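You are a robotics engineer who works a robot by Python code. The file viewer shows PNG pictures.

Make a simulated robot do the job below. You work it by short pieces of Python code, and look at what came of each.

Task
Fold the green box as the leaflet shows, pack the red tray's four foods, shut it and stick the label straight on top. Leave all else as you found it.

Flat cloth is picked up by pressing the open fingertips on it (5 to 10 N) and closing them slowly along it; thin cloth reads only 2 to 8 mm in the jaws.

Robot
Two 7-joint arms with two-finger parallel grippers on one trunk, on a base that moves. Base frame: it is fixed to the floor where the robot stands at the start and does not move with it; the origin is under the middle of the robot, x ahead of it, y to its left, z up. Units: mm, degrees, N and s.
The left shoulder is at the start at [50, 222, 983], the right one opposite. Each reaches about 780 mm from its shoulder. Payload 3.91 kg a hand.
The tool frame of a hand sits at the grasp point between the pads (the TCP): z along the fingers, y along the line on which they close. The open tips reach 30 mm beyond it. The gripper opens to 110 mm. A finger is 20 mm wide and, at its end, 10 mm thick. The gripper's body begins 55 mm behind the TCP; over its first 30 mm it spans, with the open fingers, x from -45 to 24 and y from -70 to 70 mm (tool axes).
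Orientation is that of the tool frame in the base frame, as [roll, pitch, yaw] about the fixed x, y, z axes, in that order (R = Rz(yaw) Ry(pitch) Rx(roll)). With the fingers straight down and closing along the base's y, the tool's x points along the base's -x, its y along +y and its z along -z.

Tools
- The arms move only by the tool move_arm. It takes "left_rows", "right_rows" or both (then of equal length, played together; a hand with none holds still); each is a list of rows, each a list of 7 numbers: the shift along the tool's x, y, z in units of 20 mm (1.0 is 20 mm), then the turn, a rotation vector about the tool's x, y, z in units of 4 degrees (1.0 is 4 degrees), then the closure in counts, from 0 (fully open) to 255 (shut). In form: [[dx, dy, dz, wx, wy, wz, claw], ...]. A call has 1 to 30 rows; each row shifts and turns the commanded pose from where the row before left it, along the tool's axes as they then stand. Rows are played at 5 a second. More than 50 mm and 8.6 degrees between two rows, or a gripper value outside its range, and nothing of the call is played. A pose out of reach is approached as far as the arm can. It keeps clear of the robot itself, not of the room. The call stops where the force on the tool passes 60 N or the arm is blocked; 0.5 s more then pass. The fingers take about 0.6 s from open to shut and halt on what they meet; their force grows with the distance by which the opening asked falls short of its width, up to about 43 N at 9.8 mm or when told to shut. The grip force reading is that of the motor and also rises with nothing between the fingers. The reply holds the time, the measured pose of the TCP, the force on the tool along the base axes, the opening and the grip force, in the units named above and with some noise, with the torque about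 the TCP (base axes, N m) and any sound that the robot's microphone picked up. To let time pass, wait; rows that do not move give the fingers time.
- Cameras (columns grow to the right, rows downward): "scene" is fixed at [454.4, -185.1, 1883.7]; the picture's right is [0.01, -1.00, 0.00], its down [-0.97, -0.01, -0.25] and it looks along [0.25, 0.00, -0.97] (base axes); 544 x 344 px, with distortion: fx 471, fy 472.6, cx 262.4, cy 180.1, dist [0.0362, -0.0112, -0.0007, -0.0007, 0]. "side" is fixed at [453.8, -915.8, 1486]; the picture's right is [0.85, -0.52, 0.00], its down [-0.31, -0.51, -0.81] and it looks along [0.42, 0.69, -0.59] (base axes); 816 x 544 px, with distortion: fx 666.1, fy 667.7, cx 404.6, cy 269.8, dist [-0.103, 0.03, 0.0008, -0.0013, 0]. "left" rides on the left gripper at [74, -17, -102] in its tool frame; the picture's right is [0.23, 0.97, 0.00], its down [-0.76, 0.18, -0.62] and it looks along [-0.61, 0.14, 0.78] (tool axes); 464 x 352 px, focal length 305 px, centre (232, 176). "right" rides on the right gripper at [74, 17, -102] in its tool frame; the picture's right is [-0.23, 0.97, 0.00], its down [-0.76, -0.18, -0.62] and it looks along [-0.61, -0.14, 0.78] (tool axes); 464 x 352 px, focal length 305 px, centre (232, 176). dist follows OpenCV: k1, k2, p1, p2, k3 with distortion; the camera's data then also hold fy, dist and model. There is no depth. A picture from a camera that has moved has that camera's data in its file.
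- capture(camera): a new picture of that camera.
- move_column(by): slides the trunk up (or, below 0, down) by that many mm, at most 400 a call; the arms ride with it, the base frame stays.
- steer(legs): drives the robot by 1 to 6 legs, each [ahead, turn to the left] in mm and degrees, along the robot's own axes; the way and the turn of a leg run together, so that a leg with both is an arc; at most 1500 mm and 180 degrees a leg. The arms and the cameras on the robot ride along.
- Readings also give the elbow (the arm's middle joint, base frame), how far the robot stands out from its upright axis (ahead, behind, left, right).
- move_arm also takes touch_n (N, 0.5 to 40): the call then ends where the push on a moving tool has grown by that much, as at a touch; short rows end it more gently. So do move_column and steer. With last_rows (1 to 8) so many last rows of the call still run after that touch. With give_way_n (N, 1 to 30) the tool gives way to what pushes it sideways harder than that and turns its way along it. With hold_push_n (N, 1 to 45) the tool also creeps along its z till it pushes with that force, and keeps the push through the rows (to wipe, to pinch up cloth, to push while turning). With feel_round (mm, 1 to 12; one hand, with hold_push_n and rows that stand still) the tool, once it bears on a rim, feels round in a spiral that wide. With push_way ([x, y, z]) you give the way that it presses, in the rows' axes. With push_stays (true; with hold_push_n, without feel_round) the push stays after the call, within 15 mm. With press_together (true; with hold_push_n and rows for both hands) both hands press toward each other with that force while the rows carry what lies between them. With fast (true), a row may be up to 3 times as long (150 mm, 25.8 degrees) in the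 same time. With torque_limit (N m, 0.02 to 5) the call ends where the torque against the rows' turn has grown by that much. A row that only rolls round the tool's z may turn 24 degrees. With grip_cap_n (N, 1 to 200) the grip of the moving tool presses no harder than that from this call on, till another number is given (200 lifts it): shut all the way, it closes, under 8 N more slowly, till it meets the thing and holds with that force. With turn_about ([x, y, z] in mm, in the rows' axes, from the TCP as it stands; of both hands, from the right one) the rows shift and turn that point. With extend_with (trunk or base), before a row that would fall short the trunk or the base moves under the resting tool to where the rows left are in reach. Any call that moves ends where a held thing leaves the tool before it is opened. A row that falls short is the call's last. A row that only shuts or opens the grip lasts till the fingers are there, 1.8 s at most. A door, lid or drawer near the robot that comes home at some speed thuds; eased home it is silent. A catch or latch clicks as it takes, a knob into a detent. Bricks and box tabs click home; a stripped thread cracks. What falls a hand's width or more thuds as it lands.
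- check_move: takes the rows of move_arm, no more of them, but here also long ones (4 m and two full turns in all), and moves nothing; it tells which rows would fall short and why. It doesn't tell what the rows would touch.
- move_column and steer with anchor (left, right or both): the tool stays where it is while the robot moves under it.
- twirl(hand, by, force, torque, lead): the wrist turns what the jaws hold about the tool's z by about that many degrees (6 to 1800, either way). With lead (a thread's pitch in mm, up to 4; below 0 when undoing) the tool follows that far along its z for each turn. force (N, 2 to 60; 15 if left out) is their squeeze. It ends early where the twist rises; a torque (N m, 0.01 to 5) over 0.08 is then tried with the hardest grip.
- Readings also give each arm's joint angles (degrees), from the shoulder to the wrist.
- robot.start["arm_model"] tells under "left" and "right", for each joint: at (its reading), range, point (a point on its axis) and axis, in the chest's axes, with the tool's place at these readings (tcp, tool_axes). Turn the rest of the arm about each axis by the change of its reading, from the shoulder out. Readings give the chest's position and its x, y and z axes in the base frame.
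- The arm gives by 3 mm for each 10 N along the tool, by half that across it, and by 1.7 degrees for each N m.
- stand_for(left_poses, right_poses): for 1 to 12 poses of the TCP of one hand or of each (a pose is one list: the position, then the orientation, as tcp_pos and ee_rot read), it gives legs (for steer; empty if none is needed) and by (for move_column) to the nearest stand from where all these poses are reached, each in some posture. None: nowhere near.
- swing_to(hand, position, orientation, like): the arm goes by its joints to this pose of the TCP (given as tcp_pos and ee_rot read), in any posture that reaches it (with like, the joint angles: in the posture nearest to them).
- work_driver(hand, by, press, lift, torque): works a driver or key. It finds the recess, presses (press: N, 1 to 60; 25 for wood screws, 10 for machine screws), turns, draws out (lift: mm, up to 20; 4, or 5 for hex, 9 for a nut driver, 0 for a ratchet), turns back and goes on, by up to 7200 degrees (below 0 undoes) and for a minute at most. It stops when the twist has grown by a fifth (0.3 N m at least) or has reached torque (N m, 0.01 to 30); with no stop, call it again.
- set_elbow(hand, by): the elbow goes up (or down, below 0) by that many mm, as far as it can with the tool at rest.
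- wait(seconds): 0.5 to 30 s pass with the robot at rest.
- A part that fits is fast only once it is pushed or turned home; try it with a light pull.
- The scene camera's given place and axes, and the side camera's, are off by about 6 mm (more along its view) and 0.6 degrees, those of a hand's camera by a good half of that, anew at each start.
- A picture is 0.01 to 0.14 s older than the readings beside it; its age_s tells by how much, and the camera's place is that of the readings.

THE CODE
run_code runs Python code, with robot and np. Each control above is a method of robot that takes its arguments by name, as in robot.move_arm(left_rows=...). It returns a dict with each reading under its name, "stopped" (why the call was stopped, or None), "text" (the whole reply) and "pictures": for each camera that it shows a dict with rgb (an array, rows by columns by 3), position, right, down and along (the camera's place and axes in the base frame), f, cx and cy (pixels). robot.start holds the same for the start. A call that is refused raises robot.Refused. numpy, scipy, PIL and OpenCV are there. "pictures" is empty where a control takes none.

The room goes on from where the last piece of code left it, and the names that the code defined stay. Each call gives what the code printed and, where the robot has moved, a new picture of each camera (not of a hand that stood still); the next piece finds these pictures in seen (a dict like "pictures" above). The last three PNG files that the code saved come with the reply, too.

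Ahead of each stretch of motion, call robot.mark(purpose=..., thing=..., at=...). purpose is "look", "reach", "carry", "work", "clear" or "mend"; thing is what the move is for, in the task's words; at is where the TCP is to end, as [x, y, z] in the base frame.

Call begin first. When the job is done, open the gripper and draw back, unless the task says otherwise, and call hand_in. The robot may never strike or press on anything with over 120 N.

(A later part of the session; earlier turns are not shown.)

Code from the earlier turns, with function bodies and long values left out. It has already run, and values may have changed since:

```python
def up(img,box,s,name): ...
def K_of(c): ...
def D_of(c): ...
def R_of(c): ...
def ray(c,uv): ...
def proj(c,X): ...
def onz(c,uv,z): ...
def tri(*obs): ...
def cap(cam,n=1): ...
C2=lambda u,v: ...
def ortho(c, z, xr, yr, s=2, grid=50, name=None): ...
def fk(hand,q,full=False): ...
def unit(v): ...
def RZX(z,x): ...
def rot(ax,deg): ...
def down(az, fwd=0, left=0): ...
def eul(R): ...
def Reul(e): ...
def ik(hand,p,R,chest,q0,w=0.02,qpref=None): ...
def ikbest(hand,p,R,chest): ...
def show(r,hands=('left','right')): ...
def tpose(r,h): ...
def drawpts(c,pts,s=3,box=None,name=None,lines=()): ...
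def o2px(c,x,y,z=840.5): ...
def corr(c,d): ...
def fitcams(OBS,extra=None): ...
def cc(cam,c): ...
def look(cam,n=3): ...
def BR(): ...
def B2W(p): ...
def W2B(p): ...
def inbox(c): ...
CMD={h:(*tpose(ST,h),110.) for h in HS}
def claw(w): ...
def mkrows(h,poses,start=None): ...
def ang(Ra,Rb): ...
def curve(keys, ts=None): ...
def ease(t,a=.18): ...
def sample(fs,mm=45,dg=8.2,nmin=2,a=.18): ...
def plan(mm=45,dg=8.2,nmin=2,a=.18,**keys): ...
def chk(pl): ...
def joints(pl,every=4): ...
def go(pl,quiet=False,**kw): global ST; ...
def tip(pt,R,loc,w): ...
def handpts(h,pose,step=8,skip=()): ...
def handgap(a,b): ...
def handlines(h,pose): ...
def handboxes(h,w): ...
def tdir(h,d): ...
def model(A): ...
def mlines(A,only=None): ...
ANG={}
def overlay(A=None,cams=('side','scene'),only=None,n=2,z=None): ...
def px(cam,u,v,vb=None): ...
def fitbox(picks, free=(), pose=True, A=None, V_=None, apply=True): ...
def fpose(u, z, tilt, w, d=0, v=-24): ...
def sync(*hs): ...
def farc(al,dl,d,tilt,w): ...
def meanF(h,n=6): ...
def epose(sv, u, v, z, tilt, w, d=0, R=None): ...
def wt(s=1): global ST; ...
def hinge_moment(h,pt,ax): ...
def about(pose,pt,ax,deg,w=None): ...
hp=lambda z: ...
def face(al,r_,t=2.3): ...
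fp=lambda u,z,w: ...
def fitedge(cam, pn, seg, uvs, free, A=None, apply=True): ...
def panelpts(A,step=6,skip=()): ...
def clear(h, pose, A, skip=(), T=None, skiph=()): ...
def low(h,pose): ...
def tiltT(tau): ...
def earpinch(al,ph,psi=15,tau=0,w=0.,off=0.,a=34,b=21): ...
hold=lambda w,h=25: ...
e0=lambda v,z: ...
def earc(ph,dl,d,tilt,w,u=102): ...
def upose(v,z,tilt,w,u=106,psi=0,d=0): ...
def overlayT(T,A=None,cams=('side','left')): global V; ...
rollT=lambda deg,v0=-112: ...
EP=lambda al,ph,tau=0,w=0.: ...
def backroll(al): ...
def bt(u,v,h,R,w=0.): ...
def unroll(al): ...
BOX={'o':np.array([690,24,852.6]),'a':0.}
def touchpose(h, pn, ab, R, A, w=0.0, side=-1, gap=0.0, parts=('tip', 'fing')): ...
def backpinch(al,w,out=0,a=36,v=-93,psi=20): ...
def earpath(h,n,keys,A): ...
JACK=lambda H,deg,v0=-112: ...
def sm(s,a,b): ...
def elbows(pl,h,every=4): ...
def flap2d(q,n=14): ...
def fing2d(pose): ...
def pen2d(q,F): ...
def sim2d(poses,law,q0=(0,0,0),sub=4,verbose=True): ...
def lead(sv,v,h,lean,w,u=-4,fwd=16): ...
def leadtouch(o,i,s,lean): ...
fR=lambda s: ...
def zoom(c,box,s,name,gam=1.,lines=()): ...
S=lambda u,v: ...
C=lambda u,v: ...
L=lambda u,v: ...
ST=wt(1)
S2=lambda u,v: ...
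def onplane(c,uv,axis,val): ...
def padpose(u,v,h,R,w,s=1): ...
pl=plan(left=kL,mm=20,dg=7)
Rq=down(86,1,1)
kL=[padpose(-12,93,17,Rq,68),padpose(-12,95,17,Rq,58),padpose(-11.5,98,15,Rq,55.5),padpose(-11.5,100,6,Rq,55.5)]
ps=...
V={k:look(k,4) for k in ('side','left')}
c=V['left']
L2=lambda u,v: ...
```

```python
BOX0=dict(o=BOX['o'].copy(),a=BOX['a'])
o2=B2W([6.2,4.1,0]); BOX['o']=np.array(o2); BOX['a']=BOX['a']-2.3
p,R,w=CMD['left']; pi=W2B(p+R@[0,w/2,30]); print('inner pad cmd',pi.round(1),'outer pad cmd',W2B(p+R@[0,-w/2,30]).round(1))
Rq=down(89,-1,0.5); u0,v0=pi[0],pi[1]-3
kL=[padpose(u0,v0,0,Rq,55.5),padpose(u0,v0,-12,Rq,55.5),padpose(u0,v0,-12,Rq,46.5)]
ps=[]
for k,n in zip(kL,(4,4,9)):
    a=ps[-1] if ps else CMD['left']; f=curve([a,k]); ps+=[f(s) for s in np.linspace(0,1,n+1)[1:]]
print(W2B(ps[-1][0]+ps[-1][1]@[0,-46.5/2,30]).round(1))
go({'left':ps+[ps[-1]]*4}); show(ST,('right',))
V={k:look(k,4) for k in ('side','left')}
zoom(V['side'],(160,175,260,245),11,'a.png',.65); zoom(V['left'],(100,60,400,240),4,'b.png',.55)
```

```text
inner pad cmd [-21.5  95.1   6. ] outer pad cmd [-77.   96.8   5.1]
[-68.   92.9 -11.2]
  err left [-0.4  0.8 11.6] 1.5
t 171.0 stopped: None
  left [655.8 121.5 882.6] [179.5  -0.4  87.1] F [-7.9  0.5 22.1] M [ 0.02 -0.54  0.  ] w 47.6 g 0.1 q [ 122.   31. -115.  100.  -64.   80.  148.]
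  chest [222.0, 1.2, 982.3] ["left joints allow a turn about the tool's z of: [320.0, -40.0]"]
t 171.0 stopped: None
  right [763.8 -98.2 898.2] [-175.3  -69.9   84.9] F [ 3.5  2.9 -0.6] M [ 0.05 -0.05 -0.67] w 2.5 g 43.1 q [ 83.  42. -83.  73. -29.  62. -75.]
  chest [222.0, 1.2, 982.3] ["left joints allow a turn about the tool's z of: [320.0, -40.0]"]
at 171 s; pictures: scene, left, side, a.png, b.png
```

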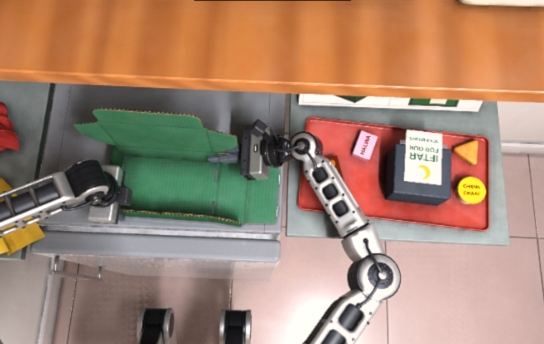

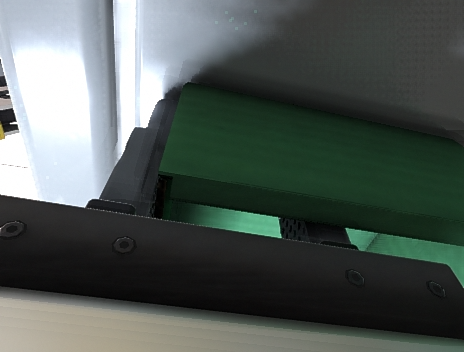

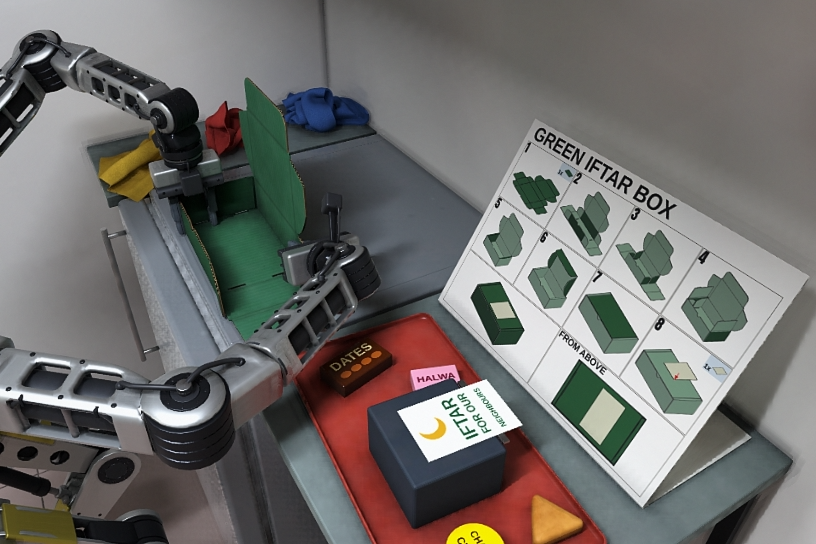

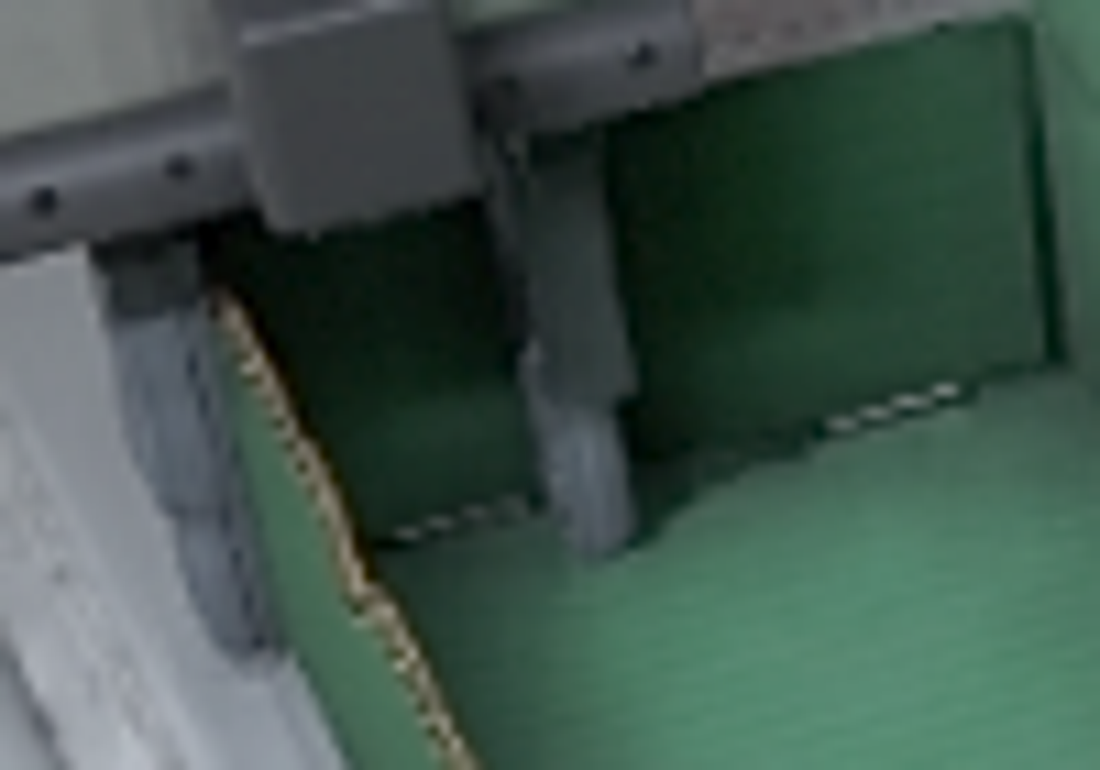

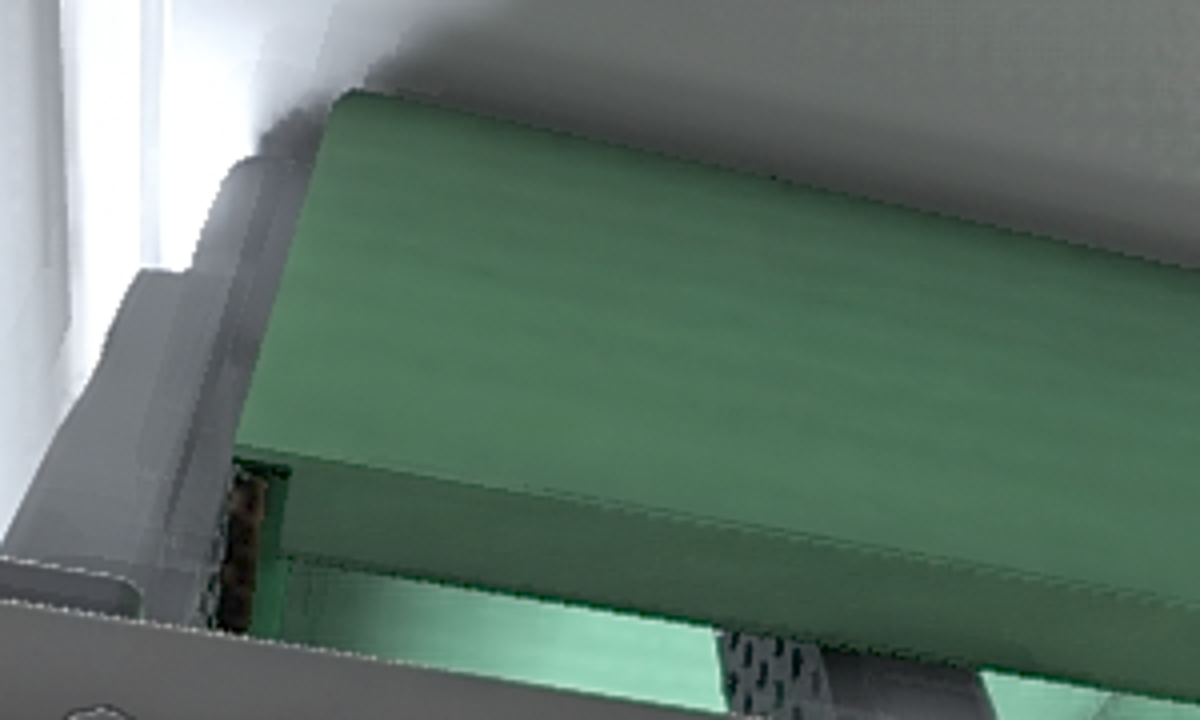

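```python
c=V['left']; print('cam',W2B(np.array(c['position'])).round(1))
for nm,uv in [('foot L',(345,90)),('foot mid',(800,182)),('foot R',(1195,269))]: print(nm,onplane(c,L2(*uv),2,-1.8).round(1))
for nm,uv in [('outer top corner',(235,444)),('outer top',(700,514)),('spine outer edge',(700,524)),('spine inner edge',(690,625)),('spine L outer',(292,464)),('spine L inner',(286,556)),('F top outer',(230,470))]:
    print(nm,[onplane(c,L2(*uv),2,h).round(1) for h in (63.3,64.7,66,68)])
p,R=tpose(ST,'left'); print('inner finger side',W2B(p+R@[10,47.6/2,30]).round(1),W2B(p+R@[10,47.6/2+10,30]).round(1),'outer pad',W2B(p+R@[0,-47.6/2,0]).round(1))
```

```text
cam [-58.7 168.1 132.4]
foot L [-66.6 112.3  -1.8]
foot mid [-12.3 112.4  -1.8]
foot R [ 40.3 111.5  -1.8]
outer top corner [array([-67.3, 111.9,  63.3]), array([-67.1, 113.1,  64.7]), array([-66.9, 114.1,  66. ]), array([-66.7, 115.7,  68. ])]
outer top [array([-32.8, 112.4,  63.3]), array([-33.3, 113.5,  64.7]), array([-33.8, 114.5,  66. ]), array([-34.6, 116.2,  68. ])]
spine outer edge [array([-32.5, 111.4,  63.3]), array([-33. , 112.6,  64.7]), array([-33.5, 113.6,  66. ]), array([-34.3, 115.3,  68. ])]
spine inner edge [array([-30.1, 100.8,  63.3]), array([-30.7, 102.1,  64.7]), array([-31.2, 103.4,  66. ]), array([-32. , 105.4,  68. ])]
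spine L outer [array([-63.1, 110.9,  63.3]), array([-63.1, 112.1,  64.7]), array([-63. , 113.2,  66. ]), array([-62.8, 114.8,  68. ])]
spine L inner [array([-62.8, 101.8,  63.3]), array([-62.7, 103.1,  64.7]), array([-62.6, 104.4,  66. ]), array([-62.5, 106.3,  68. ])]
F top outer [array([-67.5, 109.5,  63.3]), array([-67.3, 110.6,  64.7]), array([-67.1, 111.7,  66. ]), array([-66.9, 113.4,  68. ])]
inner finger side [-20.4 102.8   0.3] [-10.4 102.6   0.4] outer pad [-68.5  93.5  29.8]
at 171 s; pictures: none, as the robot has not moved
```

```python
def seq(h,ks,ns):
    ps=[]
    for k,n in zip(ks,ns):
        a=ps[-1] if ps else CMD[h]; f=curve([a,k]); ps+=[f(s) for s in np.linspace(0,1,n+1)[1:]]
    return ps
ps=seq('left',[padpose(u0,v0,2,Rq,46.5),padpose(u0,v0+1.5,9,Rq,46.5),padpose(u0,v0+7.5,9,Rq,46.5),padpose(u0,v0+8,-3,Rq,46.5)],(3,2,4,7))
robot.mark(purpose='mend',thing='left end wall of the green box: press the tabs into their slots',at=[float(x) for x in ps[-1][0]])
go({'left':ps+[ps[-1]]*3}); show(ST,('right',))
V={k:look(k,4) for k in ('side','left')}
zoom(V['side'],(160,175,260,245),11,'a.png',.65); zoom(V['left'],(100,60,400,240),4,'b.png',.55)
```

```text
err left [-1.  -1.9  3.3] 1.0
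t 174.9 stopped: None
  left [655.5 126.8 883.3] [-179.5   -0.4   86.3] F [ -0.6 -10.7   3.2] M [ 0.15 -0.22 -0.33] w 47.7 g 1.4 q [ 122.   32. -114.  100.  -64.   81.  146.]
  chest [223.4, -0.7, 981.9] ["left joints allow a turn about the tool's z of: [320.0, -40.0]"]
t 174.9 stopped: None
  right [763.3 -94.9 897.7] [-175.8  -69.9   85.7] F [-0.8  9.5 -0.2] M [-0.01 -0.14 -0.76] w 2.8 g 42.8 q [ 83.  42. -83.  74. -29.  61. -75.]
  chest [223.4, -0.7, 981.9] ["left joints allow a turn about the tool's z of: [320.0, -40.0]"]
at 175 s; pictures: scene, right, left, side, a.png, b.png
```

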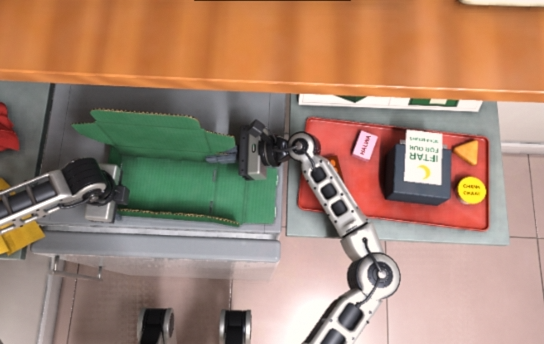

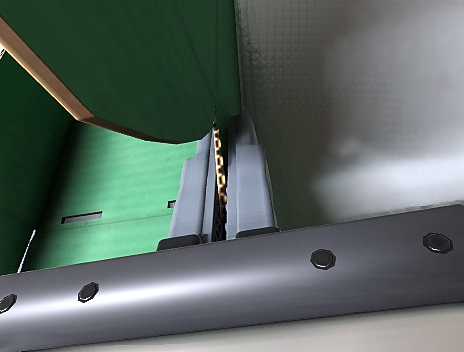

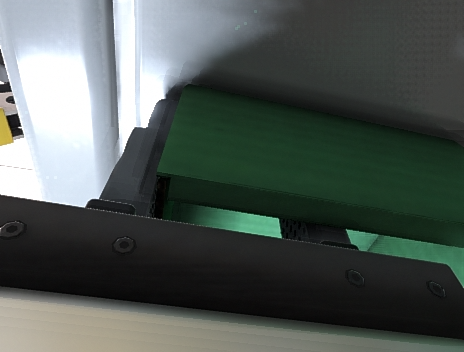

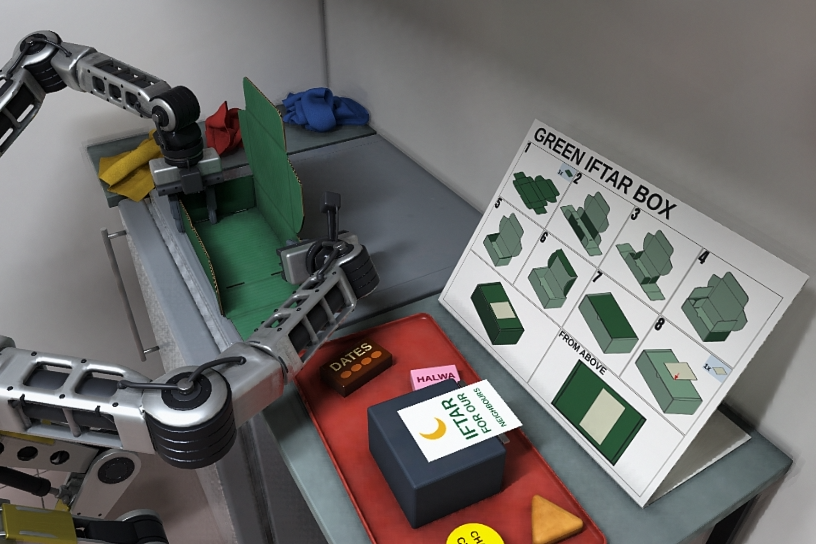

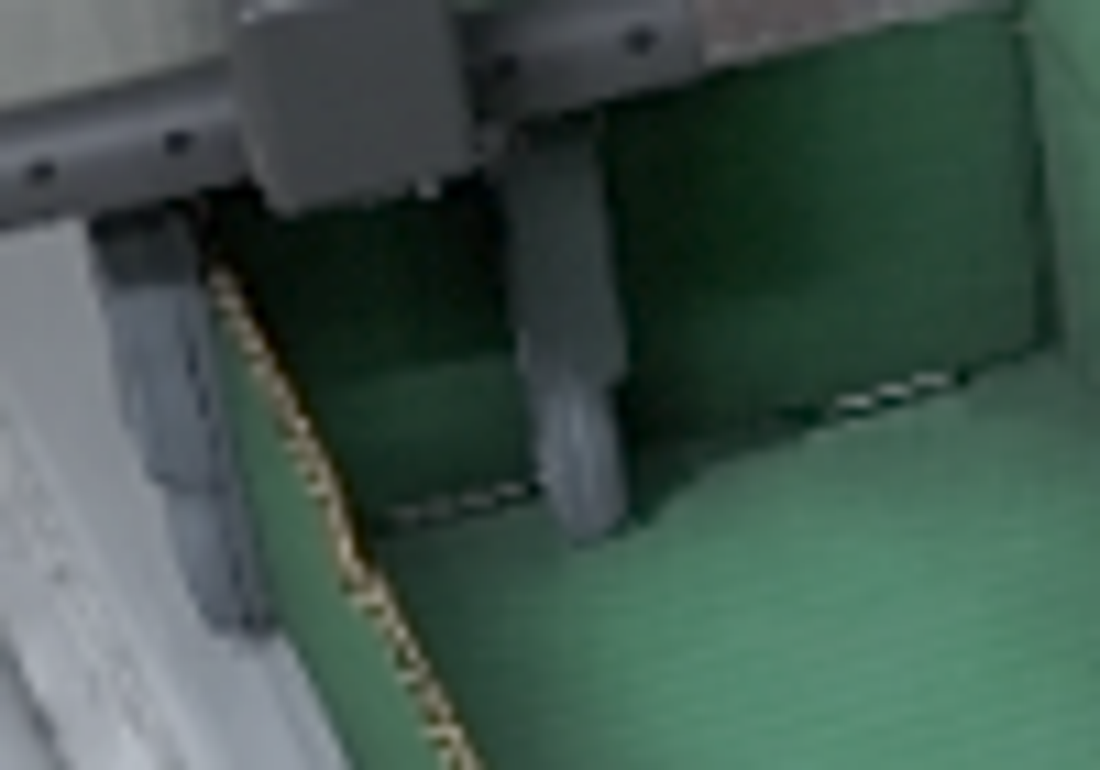

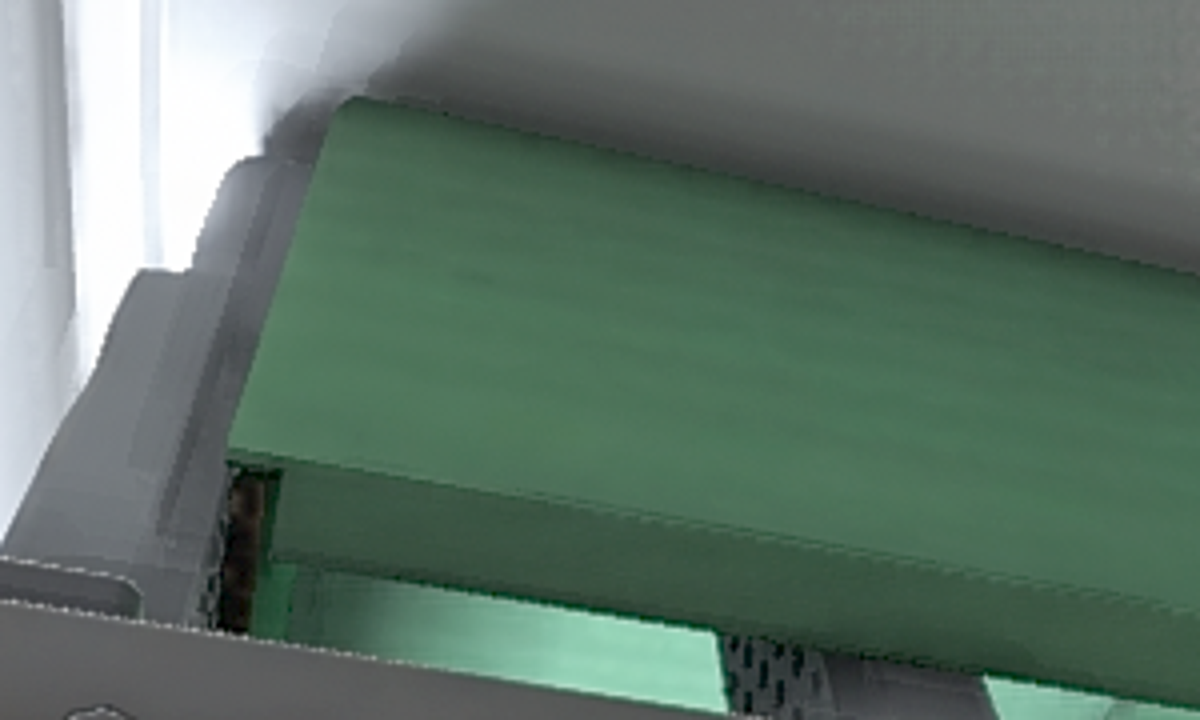

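```python
ps=seq('left',[padpose(u0-3,v0+6,3,Rq,48),padpose(u0-9,v0+4,6,Rq,56),padpose(u0-10,v0+2,10,Rq,78)],(3,4,5))
robot.mark(purpose='mend',thing='left end wall of the green box: get the palm over its top',at=[float(x) for x in ps[-1][0]])
go({'left':ps+[ps[-1]]}); show(ST,('right',))
V=overlay(dict(ANG,F=90,iL=180,B=88),('side','scene','left'))
```

```text
err left [-0.7  0.5  0.3] 0.9
t 177.7 stopped: None
  left [629.9 124.3 893.6] [-178.5   -0.3   86.4] F [ 1.4 -7.  -2.5] M [ 0.07  0.18 -0.35] w 78.3 g 1.5 q [ 124.   33. -113.  105.  -62.   82.  150.]
  chest [223.7, -0.4, 981.9] ["left joints allow a turn about the tool's z of: [330.0, -40.0]"]
t 177.7 stopped: None
  right [761.7 -95.2 899.5] [-173.1  -71.    83.9] F [-1.2  7.4  3.2] M [ 0.57  0.24 -0.24] w 2.6 g 43.0 q [ 83.  42. -82.  73. -28.  63. -76.]
  chest [223.7, -0.4, 981.9] ["left joints allow a turn about the tool's z of: [330.0, -40.0]"]
at 178 s; pictures: scene, left, side, side.png, scene.png, left.png
```

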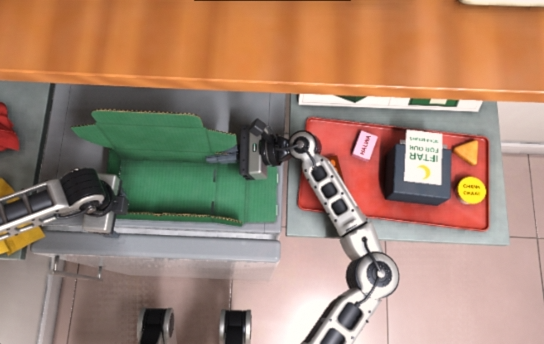

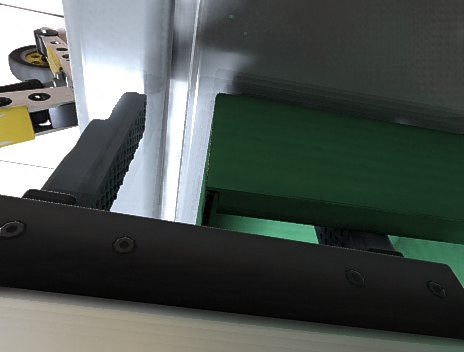

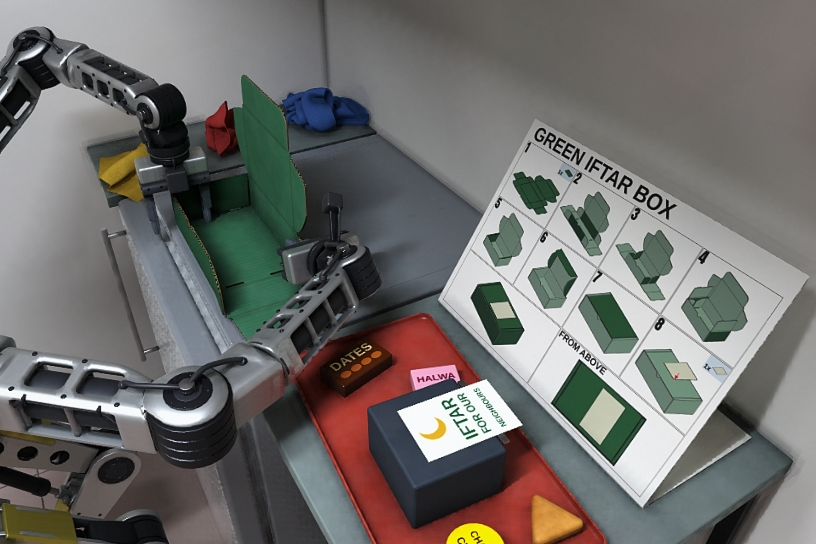

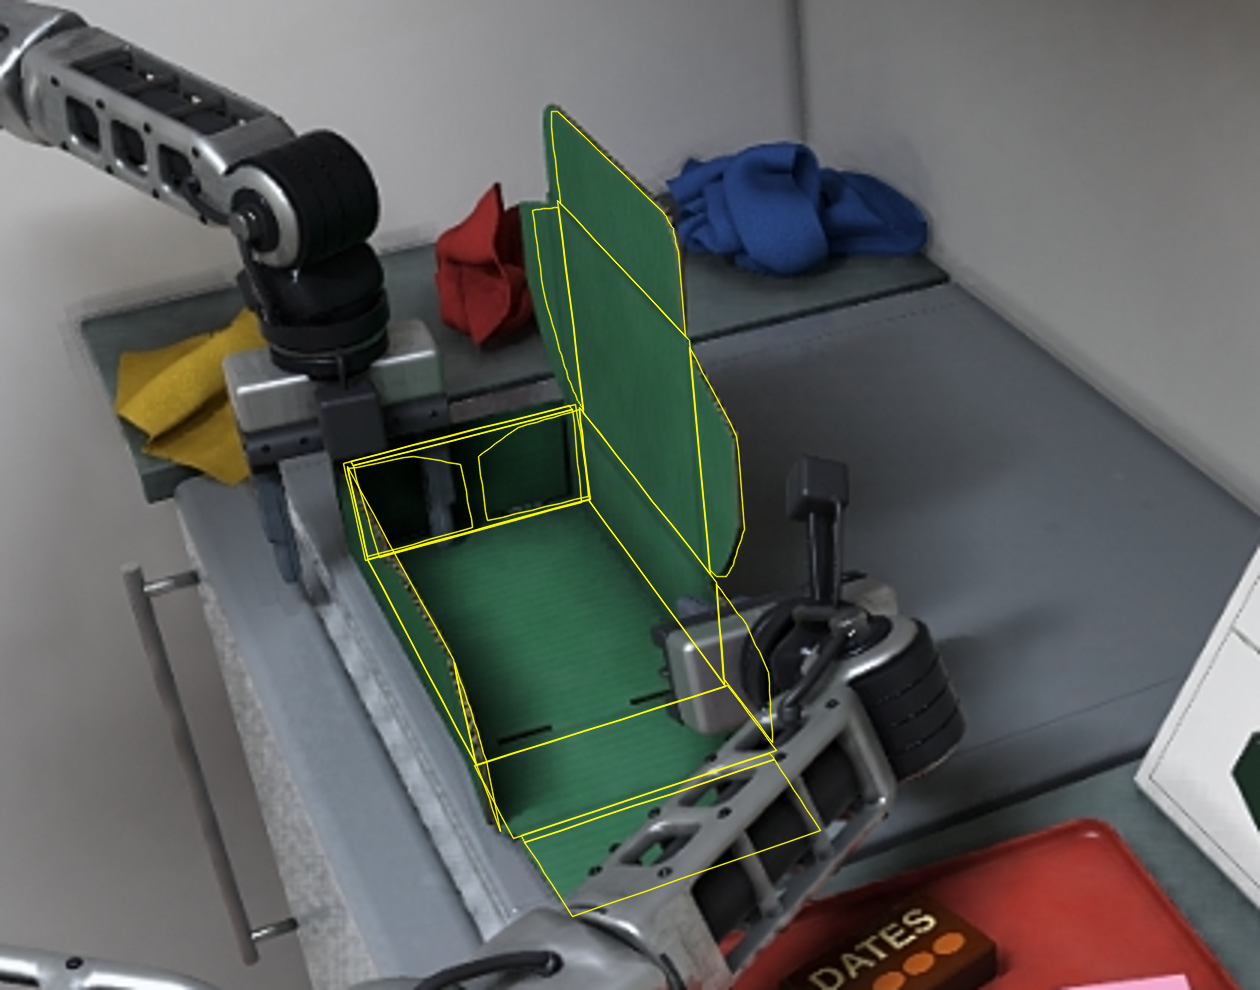

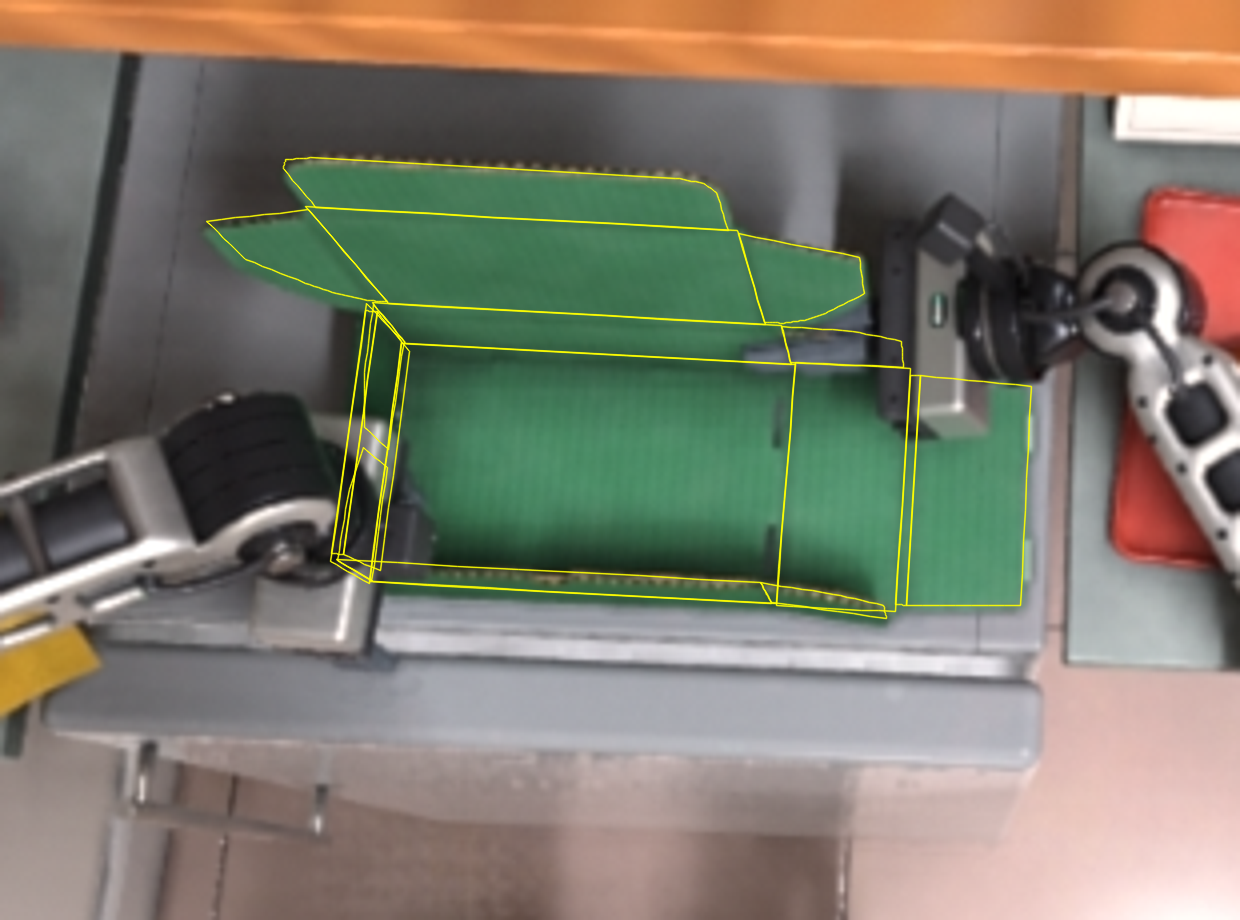

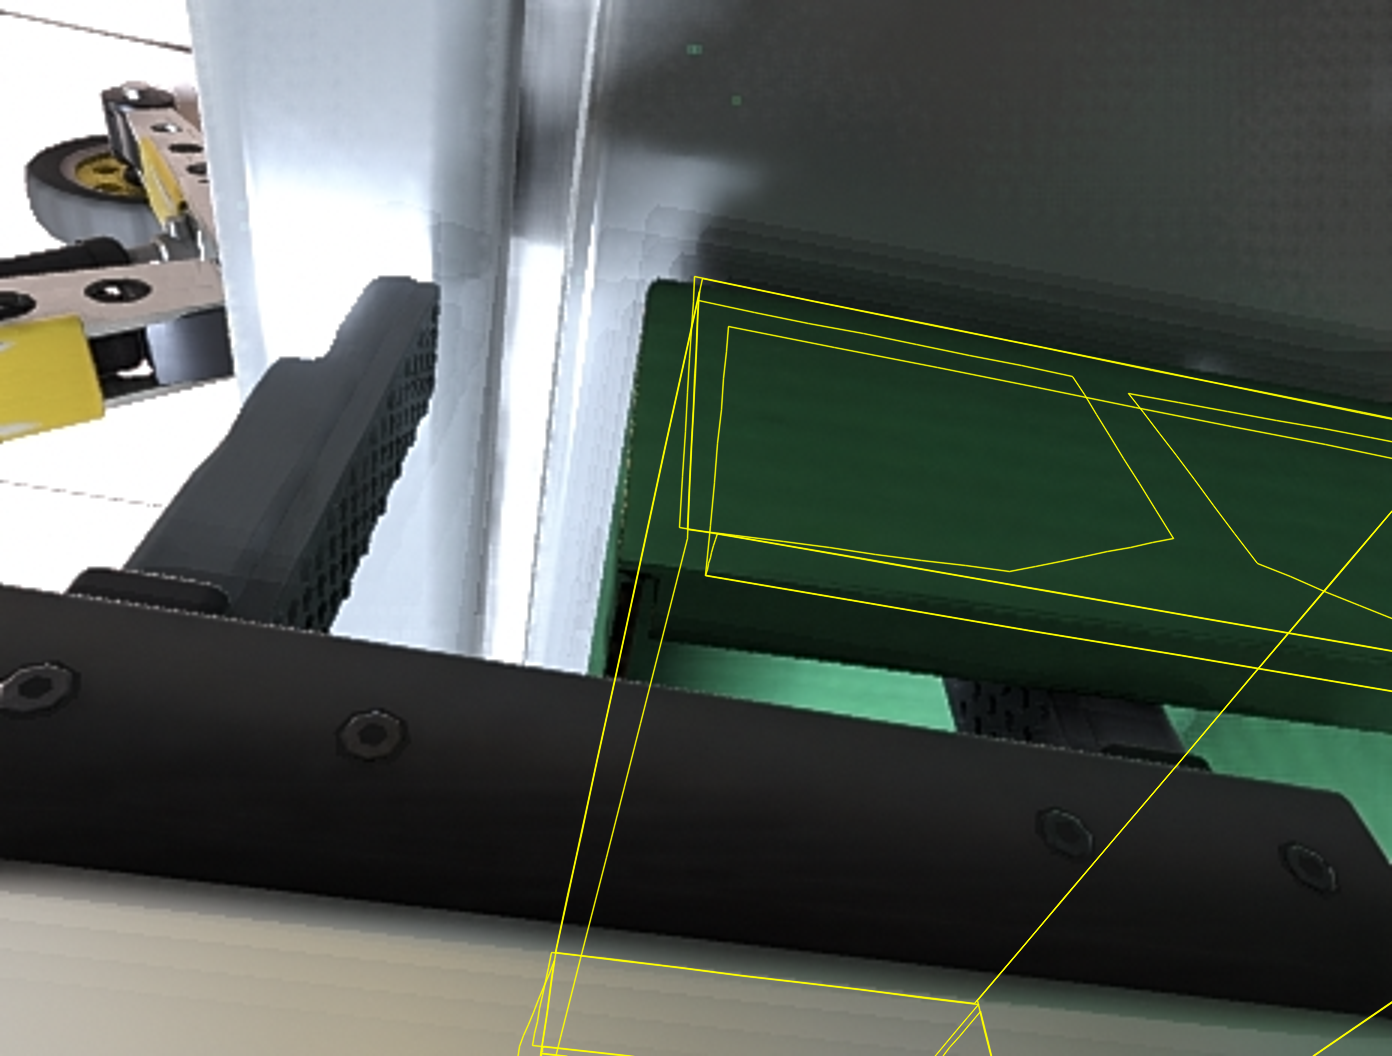

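```python
p,R=tpose(ST,'left'); w=78.3; print('finger side',W2B(p+R@[10,w/2,30]).round(1),W2B(p+R@[10,w/2+10,30]).round(1),W2B(p+R@[10.5,w/2+10,-20]).round(1))
c=V['left']
for h in (2,4,6): print(h,'foot',onplane(c,np.array([650,281])/3,2,h-1.8).round(1),onplane(c,np.array([1390,403])/3,2,h-1.8).round(1),'top',onplane(c,np.array([620,560])/3,2,h+64.7).round(1),onplane(c,np.array([1390,665])/3,2,h+64.7).round(1))
```

```text
finger side [-32. 104.  10.] [-22.  103.7   9.8] [-20.7 103.9  59.8]
2 foot [-76.9 110.    0.2] [ 53.2 115.    0.2] top [-75.5 106.9  66.7] [ 13.9 110.6  66.7]
4 foot [-76.9 110.8   2.2] [ 51.3 115.8   2.2] top [-75.5 108.6  68.7] [ 11.4 112.2  68.7]
6 foot [-76.9 111.7   4.2] [ 49.4 116.5   4.2] top [-75.6 110.3  70.7] [  8.9 113.8  70.7]
at 178 s; pictures: none, as the robot has not moved
```

```python
corner=B2W([-76.9,112.2-3.3,0]); BOX['a']=BOX0['a']-.15; BOX['o']=corner-BR()@np.array([-70,113.5,0]); print(BOX,BOX0)
p,R,w=CMD['left']; print('inner pad now',W2B(p+R@[0,w/2,30]).round(1))
ks=[(80,2,76,10,-21),(62,8,72,16,-14),(38,17,66,19,-2),(15,26,50,18,12),(0,33,24,17,24),(0,33,17,17,25)]
kL=[padpose(u,101.5-10.5*np.sin(np.radians(az)),h,down(az,f,0),w) for az,f,w,h,u in ks]
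pl=plan(left=kL,mm=20,dg=7)
A=dict(ANG,F=89,B=88,iL=177,oL=90)
for p_ in pl['left']: print(W2B(p_[0]).round(),round(p_[2]),clear('left',p_,A,skip=('iL','base','eBL','eFL','oL')),clear('left',p_,A,skip=[k for k in model(A) if k!='iL'])[0],low('left',p_))
chk(pl); joints(pl)
```

```text
{'o': array([694.74474281,  25.28055608, 852.6       ]), 'a': np.float64(0.32013745095157786)} {'o': array([691.32893685,  22.93691521, 852.6       ]), 'a': np.float64(0.4701374509515779)}
inner pad now [-25.2  97.   10. ]
[-63.  99.  40.] 78 [(-1.0, 'sL', 'fing'), (27.3, 'F', 'rack'), (76.8, 'B', 'fing')] (-4.8, 'iL', 'tip') (12.3, 'tip')
[-62.  98.  39.] 77 [(1.0, 'sL', 'fing'), (26.4, 'F', 'rack'), (75.6, 'B', 'fing')] (-3.0, 'iL', 'tip') (11.8, 'tip')
[-60.  98.  39.] 76 [(3.6, 'sL', 'fing'), (23.1, 'F', 'tip'), (73.7, 'B', 'fing')] (-0.4, 'iL', 'tip') (9.7, 'tip')
[-57.  99.  39.] 75 [(5.2, 'sL', 'fing'), (18.3, 'F', 'tip'), (71.7, 'B', 'fing')] (1.8, 'iL', 'tip') (8.7, 'tip')
[-54. 103.  40.] 74 [(4.5, 'sL', 'fing'), (15.0, 'F', 'tip'), (70.2, 'B', 'fing')] (1.5, 'iL', 'tip') (8.4, 'tip')
[-51. 108.  41.] 73 [(3.6, 'sL', 'fing'), (12.9, 'F', 'tip'), (69.0, 'B', 'fing')] (0.4, 'iL', 'tip') (8.1, 'tip')
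[-47. 111.  41.] 71 [(4.0, 'sL', 'fing'), (12.1, 'F', 'tip'), (67.8, 'B', 'fing')] (0.4, 'iL', 'tip') (7.4, 'tip')
[-43. 114.  42.] 70 [(3.3, 'sL', 'fing'), (16.1, 'F', 'tip'), (65.8, 'B', 'tip')] (-0.1, 'iL', 'tip') (6.6, 'tip')
[-39. 117.  42.] 69 [(2.8, 'sL', 'fing'), (21.5, 'F', 'fing'), (63.0, 'B', 'tip')] (0.2, 'iL', 'tip') (6.0, 'tip')
[-34. 120.  42.] 68 [(3.3, 'sL', 'fing'), (20.8, 'F', 'rack'), (60.4, 'B', 'tip')] (-0.2, 'iL', 'tip') (5.7, 'tip')
[-30. 121.  42.] 66 [(3.8, 'sL', 'fing'), (19.4, 'F', 'body'), (57.9, 'B', 'tip')] (0.4, 'iL', 'tip') (5.6, 'tip')
[-24. 122.  42.] 63 [(4.3, 'sL', 'fing'), (16.7, 'F', 'body'), (52.9, 'fL', 'cam')] (1.2, 'iL', 'tip') (6.1, 'tip')
[-19. 122.  42.] 60 [(4.7, 'sL', 'fing'), (14.6, 'F', 'body'), (45.0, 'fL', 'cam')] (1.1, 'iL', 'tip') (6.9, 'tip')
[-13. 123.  42.] 56 [(4.8, 'sL', 'fing'), (13.7, 'F', 'body'), (38.9, 'fL', 'cam')] (1.3, 'iL', 'tip') (8.0, 'tip')
[ -8. 123.  42.] 51 [(3.6, 'sL', 'fing'), (13.8, 'F', 'body'), (35.4, 'fL', 'cam')] (0.2, 'iL', 'tip') (9.3, 'tip')
[ -3. 122.  42.] 46 [(3.3, 'sL', 'fing'), (13.9, 'F', 'body'), (34.2, 'fL', 'cam')] (0.2, 'iL', 'tip') (11.0, 'tip')
[  2. 120.  42.] 39 [(2.8, 'sL', 'body'), (13.7, 'F', 'rear'), (35.1, 'fL', 'cam')] (0.4, 'iL', 'tip') (13.0, 'tip')
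[  5. 116.  42.] 31 [(0.1, 'sL', 'body'), (11.1, 'F', 'rear'), (34.4, 'fL', 'cam')] (0.0, 'iL', 'tip') (14.0, 'tip')
[  8. 113.  42.] 23 [(0.6, 'sL', 'body'), (10.4, 'F', 'rear'), (32.7, 'fL', 'cam')] (-0.7, 'iL', 'tip') (14.2, 'tip')
[  9. 110.  42.] 17 [(1.3, 'sL', 'body'), (10.4, 'F', 'rear'), (31.8, 'fL', 'cam')] (-0.9, 'iL', 'tip') (14.2, 'tip')
20 rows: every row is in reach
left 0 [631. 124. 893.] 0.0 [ 125.   33. -113.  105.  -63.   81.  150.]
left 4 [640. 128. 893.] 0.0 [ 124.   36. -112.  109.  -69.   79.  136.]
left 8 [655. 142. 894.] 0.0 [ 124.   39. -112.  112.  -78.   77.  116.]
left 12 [675. 148. 895.] 0.0 [ 124.   41. -113.  114.  -87.   73.   98.]
left 16 [696. 145. 895.] 0.0 [ 124.   40. -115.  117.  -99.   69.   81.]
left 19 [703. 135. 895.] 0.0 [ 124.   38. -115.  116. -101.   68.   80.]
at 178 s; pictures: scene, side
```

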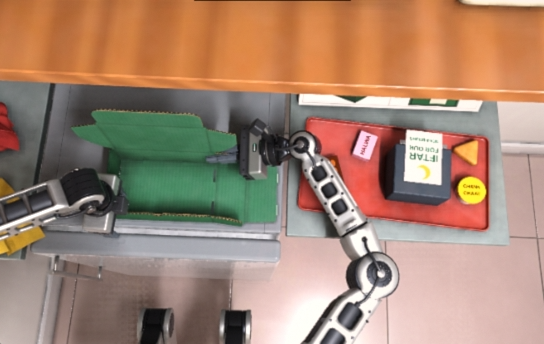

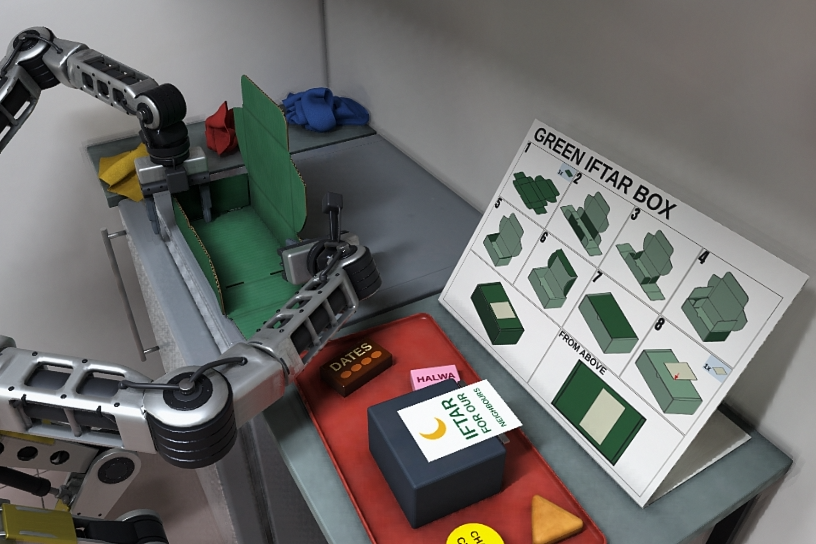

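```python
ks=[(80,2,76,9,-22),(62,8,72,16,-15),(38,17,66,20,-3),(15,26,50,21,11),(0,33,24,22,21),(0,33,17,22,21)]
kL=[padpose(u,101-10.5*np.sin(np.radians(az)),h,down(az,f,0),w) for az,f,w,h,u in ks]
pl=plan(left=kL,mm=20,dg=7)
robot.mark(purpose='mend',thing='left end wall of the green box: get the palm over its top',at=[float(x) for x in pl['left'][-1][0]])
go(pl); show(ST,('right',))
V=overlay(dict(ANG,F=89,iL=177,B=88),('side','scene','left'))
```

```text
err left [0.5 1.4 1.2] 0.7
t 182.0 stopped: None
  left [699.3 136.2 901. ] [179.8 -32.8  -0.2] F [-1.5 -2.6  0.2] M [-0.06  0.05 -0.07] w 17.2 g 1.7 q [ 124.   39. -115.  117. -100.   68.   79.]
  chest [222.9, -0.7, 984.1] ["left joints allow a turn about the tool's z of: [250.0, -90.0]"]
t 182.0 stopped: None
  right [763.1 -96.8 897.4] [-175.   -69.9   85.2] F [0.8 1.8 1. ] M [ 0.04 -0.05 -0.47] w 2.7 g 43.1 q [ 83.  42. -83.  73. -29.  62. -76.]
  chest [222.9, -0.7, 984.1] ["left joints allow a turn about the tool's z of: [250.0, -90.0]"]
at 182 s; pictures: scene, right, left, side, side.png, scene.png, left.png
```

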